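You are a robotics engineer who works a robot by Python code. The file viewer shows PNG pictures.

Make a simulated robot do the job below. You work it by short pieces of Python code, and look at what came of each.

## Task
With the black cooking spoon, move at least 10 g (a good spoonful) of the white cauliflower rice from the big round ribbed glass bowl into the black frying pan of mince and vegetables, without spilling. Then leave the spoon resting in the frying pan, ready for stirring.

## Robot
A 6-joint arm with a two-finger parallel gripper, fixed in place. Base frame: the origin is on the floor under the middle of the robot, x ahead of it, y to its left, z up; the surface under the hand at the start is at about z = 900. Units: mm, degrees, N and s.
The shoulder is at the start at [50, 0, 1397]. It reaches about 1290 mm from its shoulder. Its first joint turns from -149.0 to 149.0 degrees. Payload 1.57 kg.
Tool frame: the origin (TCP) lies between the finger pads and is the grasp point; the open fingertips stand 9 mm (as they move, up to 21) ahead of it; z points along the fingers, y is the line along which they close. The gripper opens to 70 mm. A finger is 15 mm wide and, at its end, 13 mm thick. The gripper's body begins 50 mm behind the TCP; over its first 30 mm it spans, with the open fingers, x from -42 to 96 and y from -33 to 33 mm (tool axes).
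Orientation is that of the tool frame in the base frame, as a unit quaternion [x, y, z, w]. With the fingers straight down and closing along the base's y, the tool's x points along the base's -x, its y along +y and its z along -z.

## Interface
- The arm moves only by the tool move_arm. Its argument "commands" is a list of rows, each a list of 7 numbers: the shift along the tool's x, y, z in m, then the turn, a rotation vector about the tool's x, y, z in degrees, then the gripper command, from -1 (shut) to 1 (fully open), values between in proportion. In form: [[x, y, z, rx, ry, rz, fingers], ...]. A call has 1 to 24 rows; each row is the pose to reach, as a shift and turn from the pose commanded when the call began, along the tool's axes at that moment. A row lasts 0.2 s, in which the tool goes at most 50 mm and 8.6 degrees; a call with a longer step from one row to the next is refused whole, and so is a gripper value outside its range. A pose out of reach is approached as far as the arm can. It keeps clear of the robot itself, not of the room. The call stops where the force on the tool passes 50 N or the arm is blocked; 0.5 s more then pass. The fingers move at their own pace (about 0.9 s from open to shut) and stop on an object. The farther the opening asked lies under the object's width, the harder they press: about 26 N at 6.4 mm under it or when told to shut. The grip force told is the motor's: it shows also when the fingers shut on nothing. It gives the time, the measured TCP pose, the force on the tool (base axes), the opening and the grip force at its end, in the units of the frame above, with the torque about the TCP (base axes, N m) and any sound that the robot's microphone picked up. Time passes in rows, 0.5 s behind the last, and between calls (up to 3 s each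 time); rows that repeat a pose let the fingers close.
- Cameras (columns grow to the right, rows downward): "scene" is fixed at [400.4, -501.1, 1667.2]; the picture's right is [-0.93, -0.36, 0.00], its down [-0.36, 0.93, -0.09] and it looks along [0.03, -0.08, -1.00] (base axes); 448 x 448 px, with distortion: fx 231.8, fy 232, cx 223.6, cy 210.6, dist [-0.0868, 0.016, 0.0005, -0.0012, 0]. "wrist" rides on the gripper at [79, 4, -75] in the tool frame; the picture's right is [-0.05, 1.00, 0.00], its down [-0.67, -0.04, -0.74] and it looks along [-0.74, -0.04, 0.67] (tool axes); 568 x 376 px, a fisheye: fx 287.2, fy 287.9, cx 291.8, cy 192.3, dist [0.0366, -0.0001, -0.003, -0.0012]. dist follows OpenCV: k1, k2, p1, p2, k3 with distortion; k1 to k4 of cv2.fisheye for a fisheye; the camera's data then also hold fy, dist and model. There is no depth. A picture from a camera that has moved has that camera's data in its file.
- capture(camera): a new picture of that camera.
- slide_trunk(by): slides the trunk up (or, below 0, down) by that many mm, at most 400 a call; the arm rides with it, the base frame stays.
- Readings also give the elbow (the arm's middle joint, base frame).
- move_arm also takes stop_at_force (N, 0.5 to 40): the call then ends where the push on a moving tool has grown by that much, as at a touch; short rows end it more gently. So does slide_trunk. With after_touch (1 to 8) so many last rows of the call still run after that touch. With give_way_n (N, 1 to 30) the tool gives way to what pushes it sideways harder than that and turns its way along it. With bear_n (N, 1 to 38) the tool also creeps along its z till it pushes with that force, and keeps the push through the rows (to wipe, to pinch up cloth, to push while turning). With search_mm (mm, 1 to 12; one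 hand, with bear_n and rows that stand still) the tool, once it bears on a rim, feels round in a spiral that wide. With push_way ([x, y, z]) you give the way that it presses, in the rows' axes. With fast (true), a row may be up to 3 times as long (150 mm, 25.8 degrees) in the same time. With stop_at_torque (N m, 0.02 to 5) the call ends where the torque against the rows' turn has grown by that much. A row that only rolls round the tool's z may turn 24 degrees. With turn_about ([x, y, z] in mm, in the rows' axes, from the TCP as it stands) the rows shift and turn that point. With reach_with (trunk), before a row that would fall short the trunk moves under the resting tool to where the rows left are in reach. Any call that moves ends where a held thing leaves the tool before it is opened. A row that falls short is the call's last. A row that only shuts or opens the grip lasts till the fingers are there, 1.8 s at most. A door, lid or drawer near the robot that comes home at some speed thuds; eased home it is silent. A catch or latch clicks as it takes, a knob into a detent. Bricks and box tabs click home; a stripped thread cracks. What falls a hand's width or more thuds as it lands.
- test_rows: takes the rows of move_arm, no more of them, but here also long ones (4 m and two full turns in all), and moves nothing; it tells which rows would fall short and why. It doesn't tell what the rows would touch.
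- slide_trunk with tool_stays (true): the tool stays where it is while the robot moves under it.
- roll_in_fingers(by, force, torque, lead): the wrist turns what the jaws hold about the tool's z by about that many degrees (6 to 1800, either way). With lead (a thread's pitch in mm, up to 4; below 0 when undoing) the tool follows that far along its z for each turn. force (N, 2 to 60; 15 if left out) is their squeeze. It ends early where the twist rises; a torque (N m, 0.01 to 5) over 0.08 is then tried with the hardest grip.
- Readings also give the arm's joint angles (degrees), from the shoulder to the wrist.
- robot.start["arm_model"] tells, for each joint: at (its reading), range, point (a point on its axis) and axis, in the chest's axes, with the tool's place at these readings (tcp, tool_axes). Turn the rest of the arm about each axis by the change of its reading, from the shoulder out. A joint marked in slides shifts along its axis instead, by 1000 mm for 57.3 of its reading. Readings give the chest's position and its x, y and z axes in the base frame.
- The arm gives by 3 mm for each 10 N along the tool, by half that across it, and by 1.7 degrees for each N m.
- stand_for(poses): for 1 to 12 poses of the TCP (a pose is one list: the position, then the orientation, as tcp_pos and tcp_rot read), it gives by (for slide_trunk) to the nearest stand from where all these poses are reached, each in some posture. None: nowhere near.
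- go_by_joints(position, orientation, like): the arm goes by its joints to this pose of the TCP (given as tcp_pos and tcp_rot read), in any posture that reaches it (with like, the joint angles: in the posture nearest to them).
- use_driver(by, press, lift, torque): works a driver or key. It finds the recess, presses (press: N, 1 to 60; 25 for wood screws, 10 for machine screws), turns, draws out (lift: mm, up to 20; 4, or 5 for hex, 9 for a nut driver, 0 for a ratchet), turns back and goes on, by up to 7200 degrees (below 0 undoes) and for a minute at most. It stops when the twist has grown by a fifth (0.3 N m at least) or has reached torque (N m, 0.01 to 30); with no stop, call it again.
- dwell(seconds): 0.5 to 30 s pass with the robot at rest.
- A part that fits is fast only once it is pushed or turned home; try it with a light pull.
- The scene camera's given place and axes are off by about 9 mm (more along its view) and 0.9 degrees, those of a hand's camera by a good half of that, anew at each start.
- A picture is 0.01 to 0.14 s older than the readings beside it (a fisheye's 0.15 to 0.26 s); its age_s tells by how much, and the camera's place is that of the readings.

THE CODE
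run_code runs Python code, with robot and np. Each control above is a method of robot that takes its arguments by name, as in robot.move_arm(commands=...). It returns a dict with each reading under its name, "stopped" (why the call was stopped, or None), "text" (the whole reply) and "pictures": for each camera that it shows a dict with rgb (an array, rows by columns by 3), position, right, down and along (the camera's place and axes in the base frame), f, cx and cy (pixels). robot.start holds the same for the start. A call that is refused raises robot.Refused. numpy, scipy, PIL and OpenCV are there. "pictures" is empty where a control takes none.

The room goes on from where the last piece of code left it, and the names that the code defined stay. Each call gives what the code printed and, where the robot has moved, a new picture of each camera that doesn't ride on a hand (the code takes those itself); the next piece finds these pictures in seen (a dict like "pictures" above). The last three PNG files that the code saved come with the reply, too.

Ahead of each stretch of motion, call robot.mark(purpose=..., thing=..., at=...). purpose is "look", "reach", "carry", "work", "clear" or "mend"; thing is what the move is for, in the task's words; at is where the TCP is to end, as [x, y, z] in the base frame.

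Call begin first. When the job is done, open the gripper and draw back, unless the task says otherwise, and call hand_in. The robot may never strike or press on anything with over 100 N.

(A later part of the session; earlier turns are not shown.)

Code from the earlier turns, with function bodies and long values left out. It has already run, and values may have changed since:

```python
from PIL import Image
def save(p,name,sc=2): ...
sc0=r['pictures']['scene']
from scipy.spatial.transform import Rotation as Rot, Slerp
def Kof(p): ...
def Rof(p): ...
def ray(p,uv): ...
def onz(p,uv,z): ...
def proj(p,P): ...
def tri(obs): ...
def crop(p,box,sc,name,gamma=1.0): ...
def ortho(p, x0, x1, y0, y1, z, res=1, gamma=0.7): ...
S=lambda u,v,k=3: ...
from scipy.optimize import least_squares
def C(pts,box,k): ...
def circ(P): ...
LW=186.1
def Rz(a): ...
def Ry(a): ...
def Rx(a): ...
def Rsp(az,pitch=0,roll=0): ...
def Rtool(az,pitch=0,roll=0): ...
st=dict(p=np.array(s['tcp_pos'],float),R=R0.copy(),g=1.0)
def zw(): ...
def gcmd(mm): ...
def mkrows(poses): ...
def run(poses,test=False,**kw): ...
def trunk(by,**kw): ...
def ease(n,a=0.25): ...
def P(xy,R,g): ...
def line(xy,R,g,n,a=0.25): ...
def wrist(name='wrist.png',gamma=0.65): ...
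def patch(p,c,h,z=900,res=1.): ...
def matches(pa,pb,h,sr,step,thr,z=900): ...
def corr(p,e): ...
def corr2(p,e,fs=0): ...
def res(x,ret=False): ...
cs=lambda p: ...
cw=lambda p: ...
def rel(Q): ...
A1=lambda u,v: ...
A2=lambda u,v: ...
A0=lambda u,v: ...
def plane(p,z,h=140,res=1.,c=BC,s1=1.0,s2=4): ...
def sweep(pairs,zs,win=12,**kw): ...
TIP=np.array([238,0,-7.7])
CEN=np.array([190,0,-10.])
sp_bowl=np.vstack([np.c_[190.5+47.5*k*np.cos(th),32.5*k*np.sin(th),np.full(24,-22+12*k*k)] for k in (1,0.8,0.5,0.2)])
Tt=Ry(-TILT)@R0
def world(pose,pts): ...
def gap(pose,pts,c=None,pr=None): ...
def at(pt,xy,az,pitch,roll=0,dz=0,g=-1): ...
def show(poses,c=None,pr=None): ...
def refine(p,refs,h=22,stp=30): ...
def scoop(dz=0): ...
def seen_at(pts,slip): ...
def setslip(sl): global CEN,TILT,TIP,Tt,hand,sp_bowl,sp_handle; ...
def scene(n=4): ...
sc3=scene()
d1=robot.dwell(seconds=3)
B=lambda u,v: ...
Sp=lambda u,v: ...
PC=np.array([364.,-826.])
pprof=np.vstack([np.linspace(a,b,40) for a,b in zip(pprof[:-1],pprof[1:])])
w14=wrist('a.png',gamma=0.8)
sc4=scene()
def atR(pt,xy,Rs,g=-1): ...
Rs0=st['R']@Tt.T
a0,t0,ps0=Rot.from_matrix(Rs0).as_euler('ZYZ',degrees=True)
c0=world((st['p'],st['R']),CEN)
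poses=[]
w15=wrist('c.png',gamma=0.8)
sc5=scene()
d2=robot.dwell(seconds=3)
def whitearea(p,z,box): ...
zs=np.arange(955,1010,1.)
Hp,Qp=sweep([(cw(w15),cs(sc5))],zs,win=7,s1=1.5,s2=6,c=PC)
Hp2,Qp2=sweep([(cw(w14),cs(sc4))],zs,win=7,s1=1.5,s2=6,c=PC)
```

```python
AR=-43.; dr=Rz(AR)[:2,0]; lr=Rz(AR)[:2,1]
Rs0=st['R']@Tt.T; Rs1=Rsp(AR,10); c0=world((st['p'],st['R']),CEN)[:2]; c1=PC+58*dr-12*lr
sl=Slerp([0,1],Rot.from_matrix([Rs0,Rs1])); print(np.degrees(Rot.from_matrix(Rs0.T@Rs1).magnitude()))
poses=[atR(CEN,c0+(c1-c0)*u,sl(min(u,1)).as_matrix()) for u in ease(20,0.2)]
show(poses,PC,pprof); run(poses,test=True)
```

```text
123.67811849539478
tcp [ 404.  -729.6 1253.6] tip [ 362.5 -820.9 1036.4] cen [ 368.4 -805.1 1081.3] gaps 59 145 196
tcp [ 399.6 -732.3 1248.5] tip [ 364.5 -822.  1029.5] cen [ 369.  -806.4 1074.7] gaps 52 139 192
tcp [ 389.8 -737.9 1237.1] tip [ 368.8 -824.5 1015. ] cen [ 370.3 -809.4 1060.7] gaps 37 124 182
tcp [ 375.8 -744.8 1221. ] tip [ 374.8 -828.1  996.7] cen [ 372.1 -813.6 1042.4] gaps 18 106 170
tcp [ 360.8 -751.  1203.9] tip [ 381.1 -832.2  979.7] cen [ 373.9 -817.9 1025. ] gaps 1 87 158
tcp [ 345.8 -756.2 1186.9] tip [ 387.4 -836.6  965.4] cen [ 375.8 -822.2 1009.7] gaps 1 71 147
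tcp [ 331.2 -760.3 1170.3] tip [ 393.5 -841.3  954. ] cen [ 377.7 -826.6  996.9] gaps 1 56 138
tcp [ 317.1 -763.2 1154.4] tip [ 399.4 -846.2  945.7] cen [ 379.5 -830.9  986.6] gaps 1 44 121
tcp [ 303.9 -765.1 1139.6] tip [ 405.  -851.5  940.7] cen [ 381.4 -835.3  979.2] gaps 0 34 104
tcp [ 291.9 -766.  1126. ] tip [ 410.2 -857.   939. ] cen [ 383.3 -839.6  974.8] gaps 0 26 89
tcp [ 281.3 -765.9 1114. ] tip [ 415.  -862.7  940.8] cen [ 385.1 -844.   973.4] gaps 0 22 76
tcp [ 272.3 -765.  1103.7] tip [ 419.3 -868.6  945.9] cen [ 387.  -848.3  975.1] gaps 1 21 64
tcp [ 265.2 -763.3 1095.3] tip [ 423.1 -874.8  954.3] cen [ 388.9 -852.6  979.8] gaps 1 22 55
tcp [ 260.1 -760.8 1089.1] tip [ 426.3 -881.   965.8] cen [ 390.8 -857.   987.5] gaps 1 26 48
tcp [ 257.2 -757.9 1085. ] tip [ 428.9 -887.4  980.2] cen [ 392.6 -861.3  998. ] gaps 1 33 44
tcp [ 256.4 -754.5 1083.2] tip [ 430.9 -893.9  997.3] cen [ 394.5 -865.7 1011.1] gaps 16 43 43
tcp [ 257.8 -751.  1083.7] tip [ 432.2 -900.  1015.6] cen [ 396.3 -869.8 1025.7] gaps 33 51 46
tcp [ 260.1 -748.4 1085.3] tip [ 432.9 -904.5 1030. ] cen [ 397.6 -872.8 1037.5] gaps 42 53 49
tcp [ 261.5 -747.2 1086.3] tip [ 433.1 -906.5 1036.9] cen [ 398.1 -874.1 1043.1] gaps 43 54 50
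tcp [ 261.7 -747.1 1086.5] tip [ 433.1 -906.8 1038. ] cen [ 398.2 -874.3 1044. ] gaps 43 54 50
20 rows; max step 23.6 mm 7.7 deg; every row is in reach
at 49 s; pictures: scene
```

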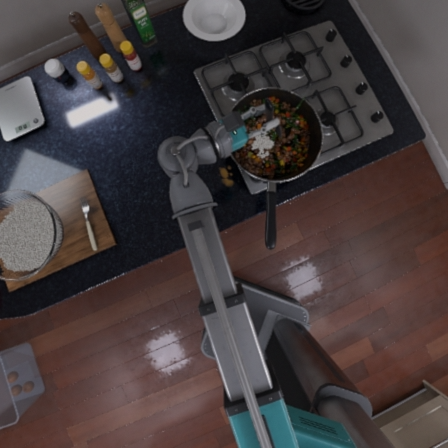

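```python
N=24
init=sl(np.linspace(0,1,N+1))
def build(x): return Rot.concatenate([init[:1],init[1:-1]*Rot.from_rotvec(x.reshape(-1,3)),init[-1:]])
TW=TIP+LW*Tt[:,2]
def f(x):
    R=build(x); z=zw()+R.apply(TW)[:,2]
    return np.r_[(R[:-1].inv()*R[1:]).as_rotvec().ravel(),0.02*np.minimum(0,z-1004)]
so=least_squares(f,np.zeros(3*(N-1))); Rk=build(so.x)
arc=np.r_[0,np.cumsum((Rk[:-1].inv()*Rk[1:]).magnitude())]; print('turn',np.degrees(arc[-1]))
s2=Slerp(arc/arc[-1],Rk)
n=min(24,int(np.ceil(np.degrees(arc[-1])/8.2/0.85)))
poses=[atR(CEN,c0+(c1-c0)*u,s2(min(u,1)).as_matrix()) for u in ease(n,0.15)]
show(poses[::2],PC,pprof)
ok=min(gap(q,sp_bowl,PC,pprof) for q in poses)>14 and min(world(q,sp_bowl)[:,2].min() for q in poses)>995 and mkrows(poses)[2]<8.5
print(ok,mkrows(poses)[1:])
if ok:
    robot.mark(purpose='carry',thing='black cooking spoon',at=[float(poses[-1][0][0]),float(poses[-1][0][1]),1030.])
    r=run(poses)
    w16=wrist(gamma=0.7)
```

```text
turn 128.83644668408763
tcp [ 403.  -729.2 1253.3] tip [ 362.9 -821.3 1036.1] cen [ 368.5 -805.3 1081.1] gaps 59 145 196
tcp [ 377.3 -728.9 1235.7] tip [ 373.2 -829.6 1018.7] cen [ 371.2 -811.6 1063.2] gaps 40 125 179
tcp [ 344.3 -726.1 1211. ] tip [ 386.6 -841.4 1005.7] cen [ 374.9 -820.2 1047.2] gaps 25 105 160
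tcp [ 315.7 -722.4 1186. ] tip [ 398.6 -853.4 1003.8] cen [ 378.6 -828.9 1039.9] gaps 20 91 143
tcp [ 292.4 -723.2 1157.9] tip [ 408.9 -864.3 1003.8] cen [ 382.4 -837.5 1033.5] gaps 18 78 111
tcp [ 275.7 -728.1 1129.6] tip [ 417.3 -874.3 1003.8] cen [ 386.1 -846.1 1026.9] gaps 17 65 82
tcp [ 265.7 -735.5 1105.4] tip [ 423.8 -883.7 1004. ] cen [ 389.8 -854.7 1021.5] gaps 18 55 60
tcp [ 261.  -742.2 1089.8] tip [ 428.7 -893.5 1010.9] cen [ 393.5 -863.3 1023.4] gaps 27 53 47
tcp [ 260.8 -746.2 1085.5] tip [ 432.2 -903.5 1029.6] cen [ 397.1 -871.6 1037.2] gaps 43 53 48
tcp [ 261.7 -747.1 1086.5] tip [ 433.1 -906.8 1038. ] cen [ 398.2 -874.3 1044. ] gaps 43 54 50
False (np.float64(20.912023186662267), np.float64(7.977488958764398))
at 49 s; pictures: none, as the robot has not moved
```

```python
def f(x):
    R=build(x); z=zw()+R.apply(TW)[:,2]
    return np.r_[(R[:-1].inv()*R[1:]).as_rotvec().ravel(),0.02*np.minimum(0,z-1012)]
so=least_squares(f,so.x); Rk=build(so.x)
arc=np.r_[0,np.cumsum((Rk[:-1].inv()*Rk[1:]).magnitude())]; print('turn',np.degrees(arc[-1]))
s2=Slerp(arc/arc[-1],Rk)
n=min(24,int(np.ceil(np.degrees(arc[-1])/8.2/0.85)))
poses=[atR(CEN,c0+(c1-c0)*u,s2(min(u,1)).as_matrix()) for u in ease(n,0.15)]
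lo=min(world(q,sp_bowl)[:,2].min() for q in poses); print(lo)
if lo>995 and mkrows(poses)[2]<8.5:
    robot.mark(purpose='carry',thing='black cooking spoon',at=[float(poses[-1][0][0]),float(poses[-1][0][1]),1030.])
    r=run(poses)
    w16=wrist(gamma=0.7)
```

```text
turn 130.06108899923677
1001.9120762899063
19 rows; max step 20.5 mm 8.1 deg; every row is in reach
t: 53.0
tcp_pos: [260.9, -750.1, 1086.7]
tcp_rot: [0.362, 0.921, -0.051, 0.131]
contact_force: [-0.4, 0.7, -1.4]
wrist_torque: [0.06, 0.05, -0.02]
opening: 22.5
grip_force: 25.6
joint angles: [76.4, 0.0, 7.5, 7.1, 9.1, -76.6, -34.6]
elbow: [198.4, -618.8, 1264.1]
joints allow a turn about the tool's z of: [200.0, -130.0]
trunk travel left (down, up): [-761.0, 209.0]
chest position: [-0.1, 0.1, 1265.6]
chest axes: [[1.0, 0.0, 0.0001], [0.0, 1.0, 0.0001], [-0.0001, -0.0001, 1.0]]
commanded [ 261.7 -747.1 1086.5]
at 53 s; pictures: scene, wrist.png
```

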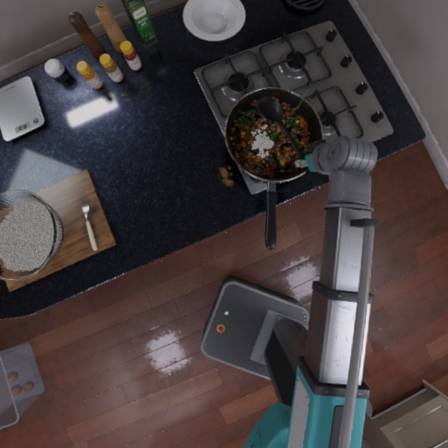

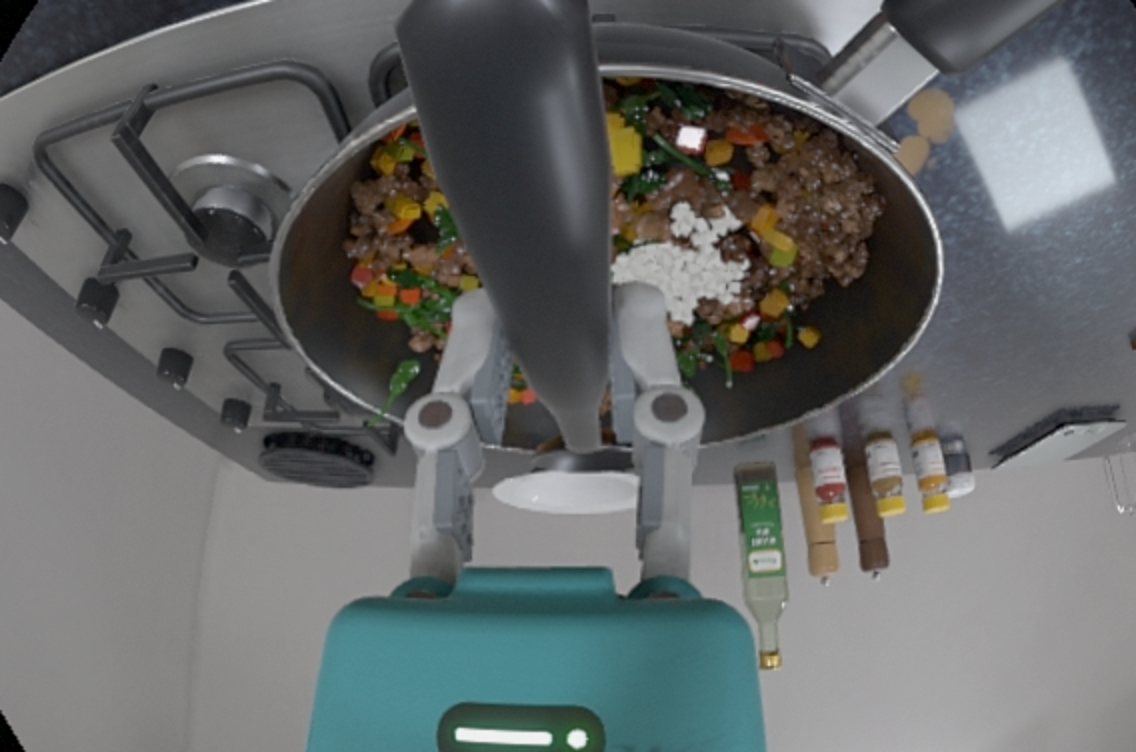

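```python
w16=wrist(gamma=0.7)
pan_16=C([(410,97),(350,145),(300,200),(273,270),(285,335),(330,385),(395,420),(610,71),(700,76),(790,102),(860,142),(915,195),(940,265),(922,330),(870,385),(790,422),(715,444)],(0,0),2)
for z in (1011,1015,1019):
    c=circ(onz(cw(w16),pan_16,z)); print(z,c,'tcp inside rim by',c[2]-np.hypot(*(np.array(r['tcp_pos'][:2])-c[:2])))
robot.mark(purpose='carry',thing='black cooking spoon',at=[261.,-749.,1029.])
r=trunk(-59,stop_at_force=2.5)
w17=wrist(gamma=0.7)
```

```text
1011 [ 365.8 -828.6  151.     1.9] tcp inside rim by 19.9802548339631
1015 [ 360.3 -823.6  146.2    1.8] tcp inside rim by 22.577904999613708
1019 [ 354.9 -818.6  141.5    1.8] tcp inside rim by 25.17065899453108
t: 57.4
tcp_pos: [261.0, -748.4, 1029.7]
tcp_rot: [0.361, 0.922, -0.052, 0.131]
contact_force: [1.0, -0.5, 1.2]
wrist_torque: [-0.01, -0.04, 0.02]
opening: 22.5
grip_force: 26.0
joint angles: [76.3, 0.0, 7.5, 7.1, 9.2, -76.5, -34.6]
elbow: [199.1, -616.7, 1207.3]
trunk travel left (down, up): [-703.0, 267.0]
chest position: [-0.5, -0.2, 1206.7]
chest axes: [[1.0, 0.0, 0.0001], [0.0, 1.0, -0.0001], [-0.0001, 0.0001, 1.0]]
stopped: the force on the tool changed by as much as was asked; the commanded pose is now the measured one
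STOPPED the force on the tool changed by as much as was asked; the commanded pose is now the measured one
commanded [ 261.7 -747.1 1027.8]
at 57 s; pictures: scene, wrist.png
```

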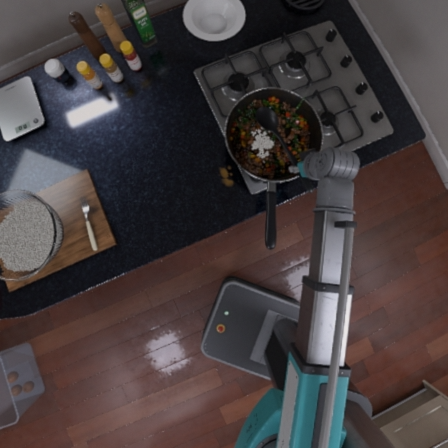

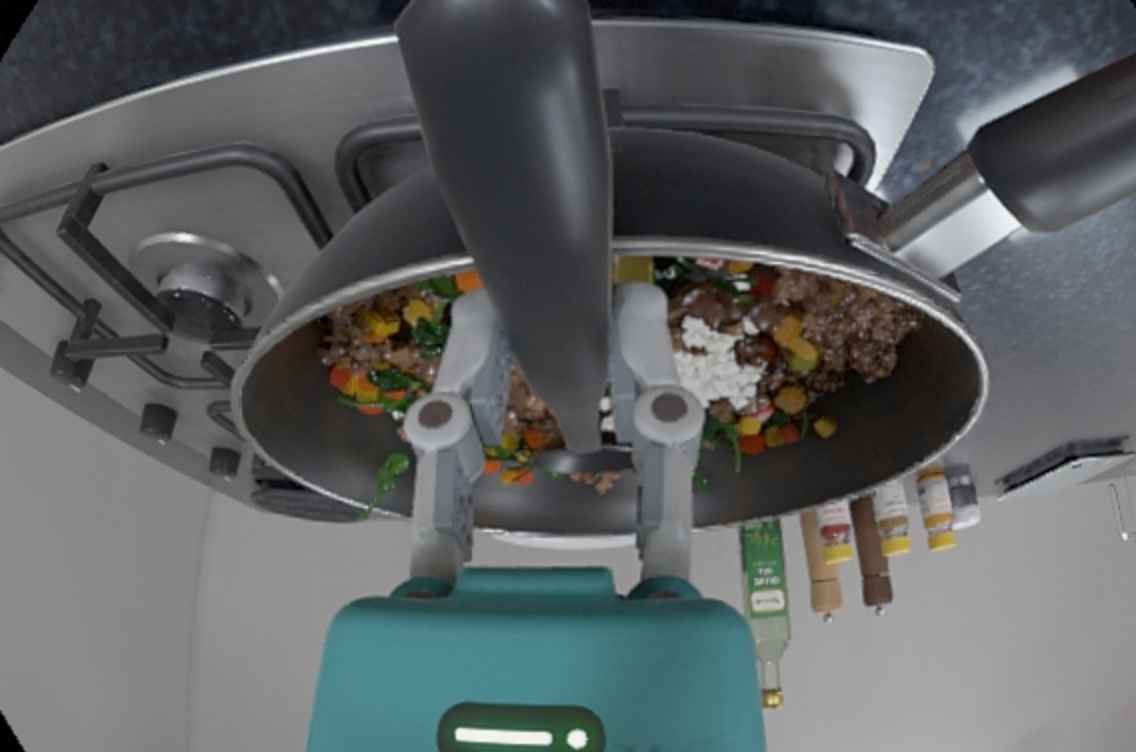

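```python
st.update(p=np.array(r['tcp_pos'],float),R=Rot.from_quat(r['tcp_rot']).as_matrix())
robot.mark(purpose='clear',thing='black cooking spoon',at=[261.,-748.,1190.])
r=robot.move_arm(commands=[[0,0,0,0,0,0,1]]); print(r['text'])
w18=wrist('a.png',gamma=0.7)
if not r['stopped'] and r['opening']>55: r=trunk(160)
w19=wrist(gamma=0.7)
```

```text
t: 58.6
tcp_pos: [260.9, -748.4, 1029.6]
tcp_rot: [0.361, 0.922, -0.052, 0.131]
contact_force: [0.1, 0.1, -0.3]
mean force: [-0.03, -0.03, 0.32]
wrist_torque: [0.03, -0.02, 0.02]
opening: 70.1
grip_force: 0.1
joint angles: [76.4, 0.0, 7.5, 7.1, 9.2, -76.5, -34.6]
elbow: [199.1, -616.7, 1207.3]
joints allow a turn about the tool's z of: [200.0, -130.0]
trunk travel left (down, up): [-703.0, 267.0]
chest position: [-0.4, -0.4, 1206.7]
chest axes: [[1.0, 0.0, 0.0], [0.0, 1.0, 0.0], [0.0, 0.0, 1.0]]
t: 61.2
tcp_pos: [261.8, -747.8, 1188.3]
tcp_rot: [0.361, 0.922, -0.052, 0.132]
contact_force: [-0.1, 0.3, -0.3]
wrist_torque: [0.01, -0.03, 0.01]
opening: 70.1
grip_force: 0.1
joint angles: [76.3, 0.0, 7.5, 7.1, 9.1, -76.5, -34.5]
elbow: [199.3, -615.9, 1370.2]
trunk travel left (down, up): [-863.0, 107.0]
chest position: [0.1, -0.1, 1367.2]
chest axes: [[1.0, 0.0, 0.0], [0.0, 1.0, 0.0], [0.0, 0.0, 1.0]]
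commanded [ 261.  -748.4 1189.7]
at 61 s; pictures: scene, a.png, wrist.png
```

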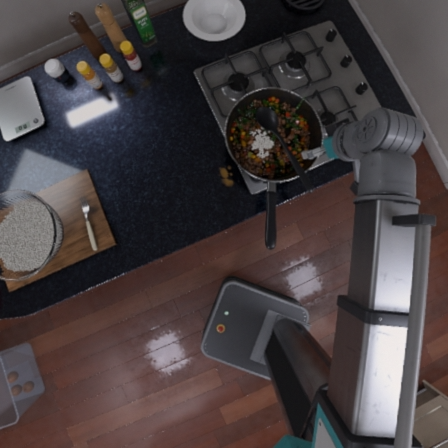

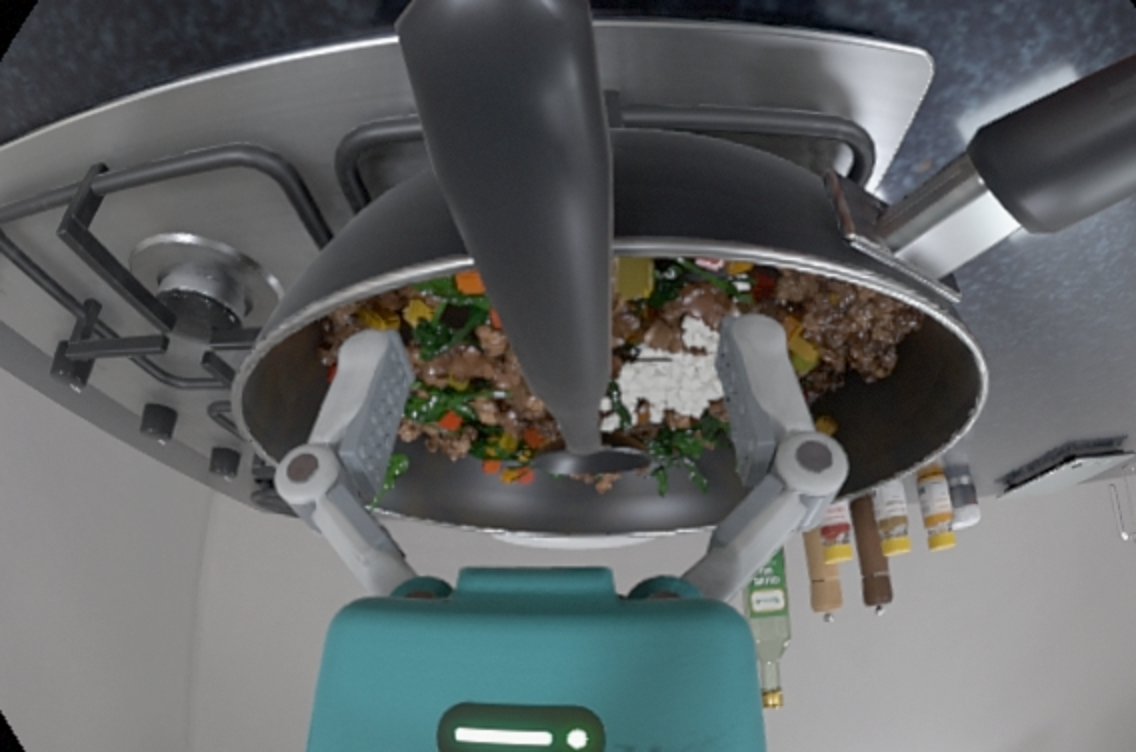

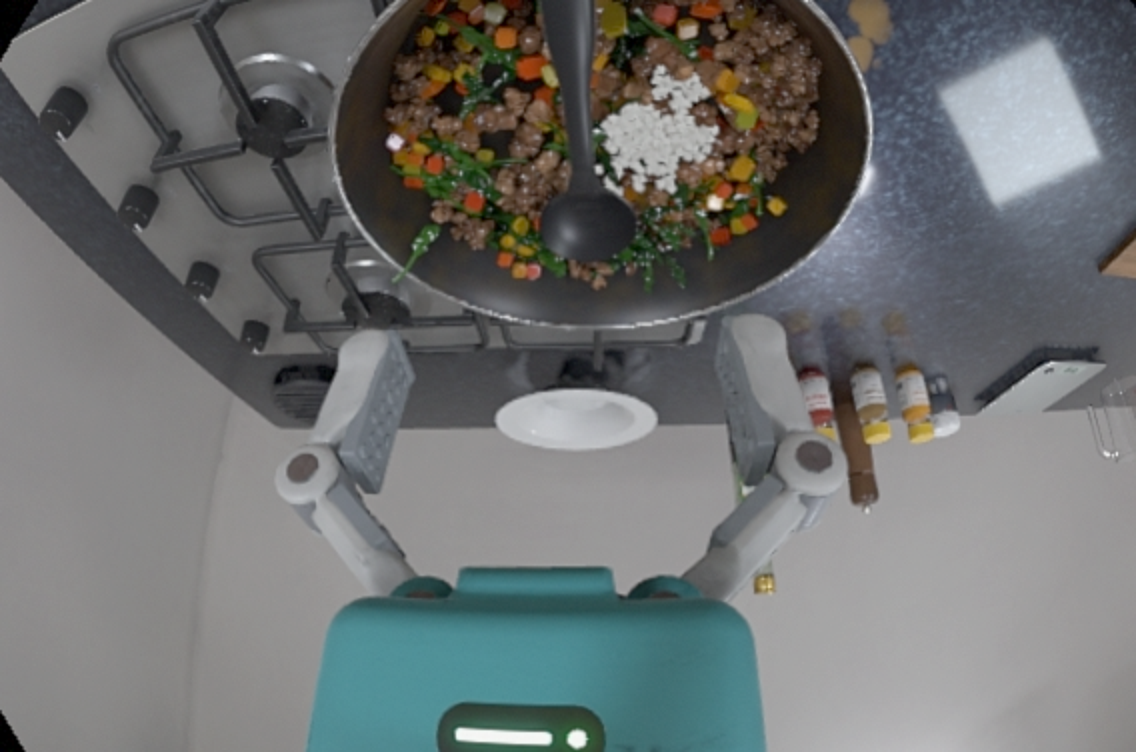

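```python
sc6=scene()
d=(sc6['rgb'].astype(float)-sc0['rgb']*sc6['rgb'][:150,:200].mean()/sc0['rgb'][:150,:200].mean())
Image.fromarray(np.clip(128+3*d,0,255).astype(np.uint8)[:340]).resize((1344,1020),Image.BICUBIC).save('a.png')
crop(sc6,(210,75,340,200),8,'b.png',0.65)
w20=wrist('c.png'); crop(w20,(230,0,400,160),7,'c.png',0.9)
```

```text
at 61 s; pictures: a.png, b.png, c.png
```

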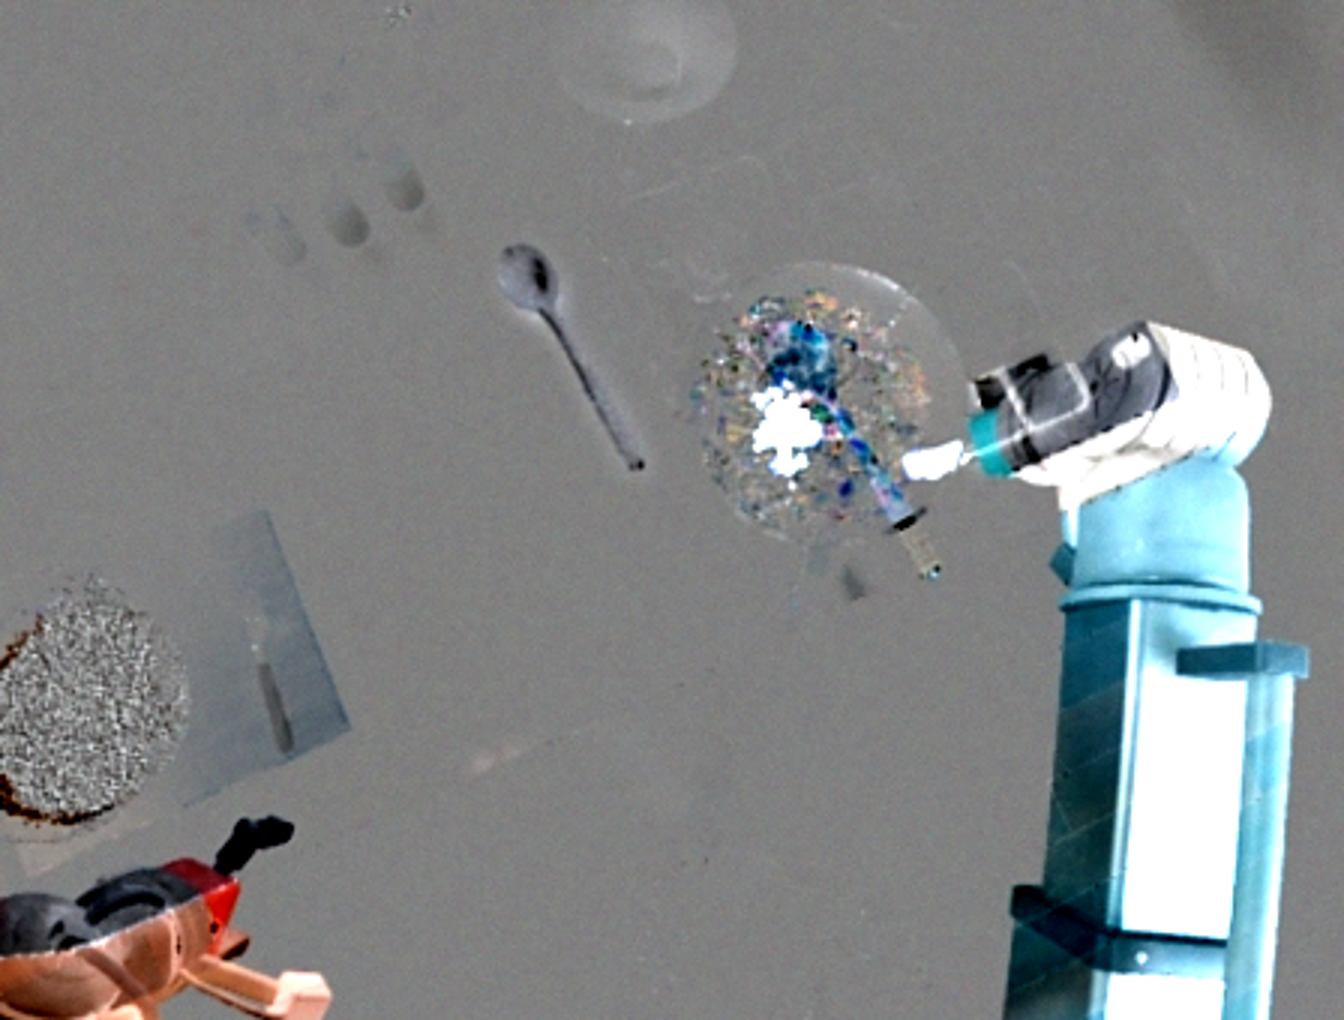

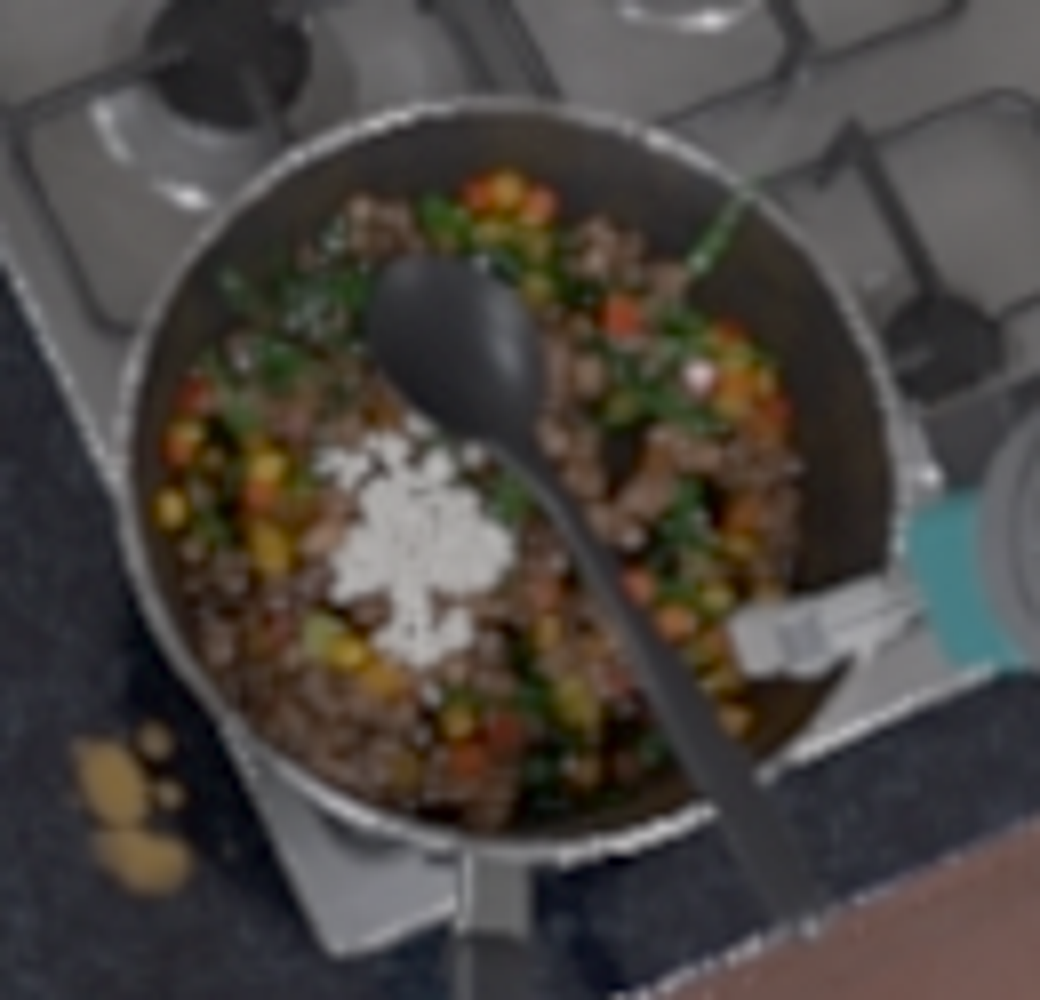

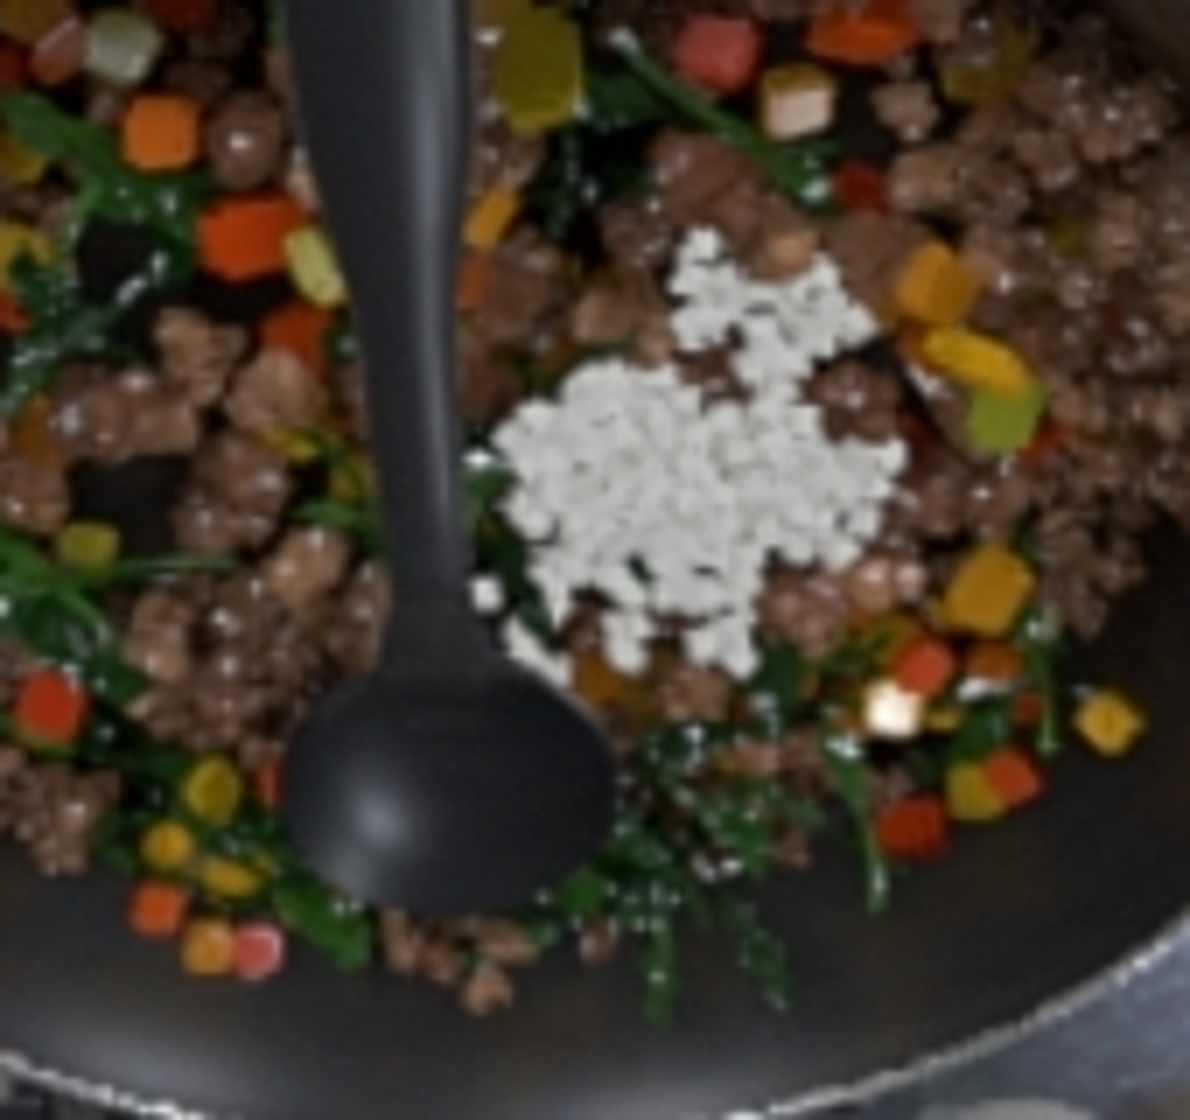

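Request:
hand_in()

```text
Handed in.
```

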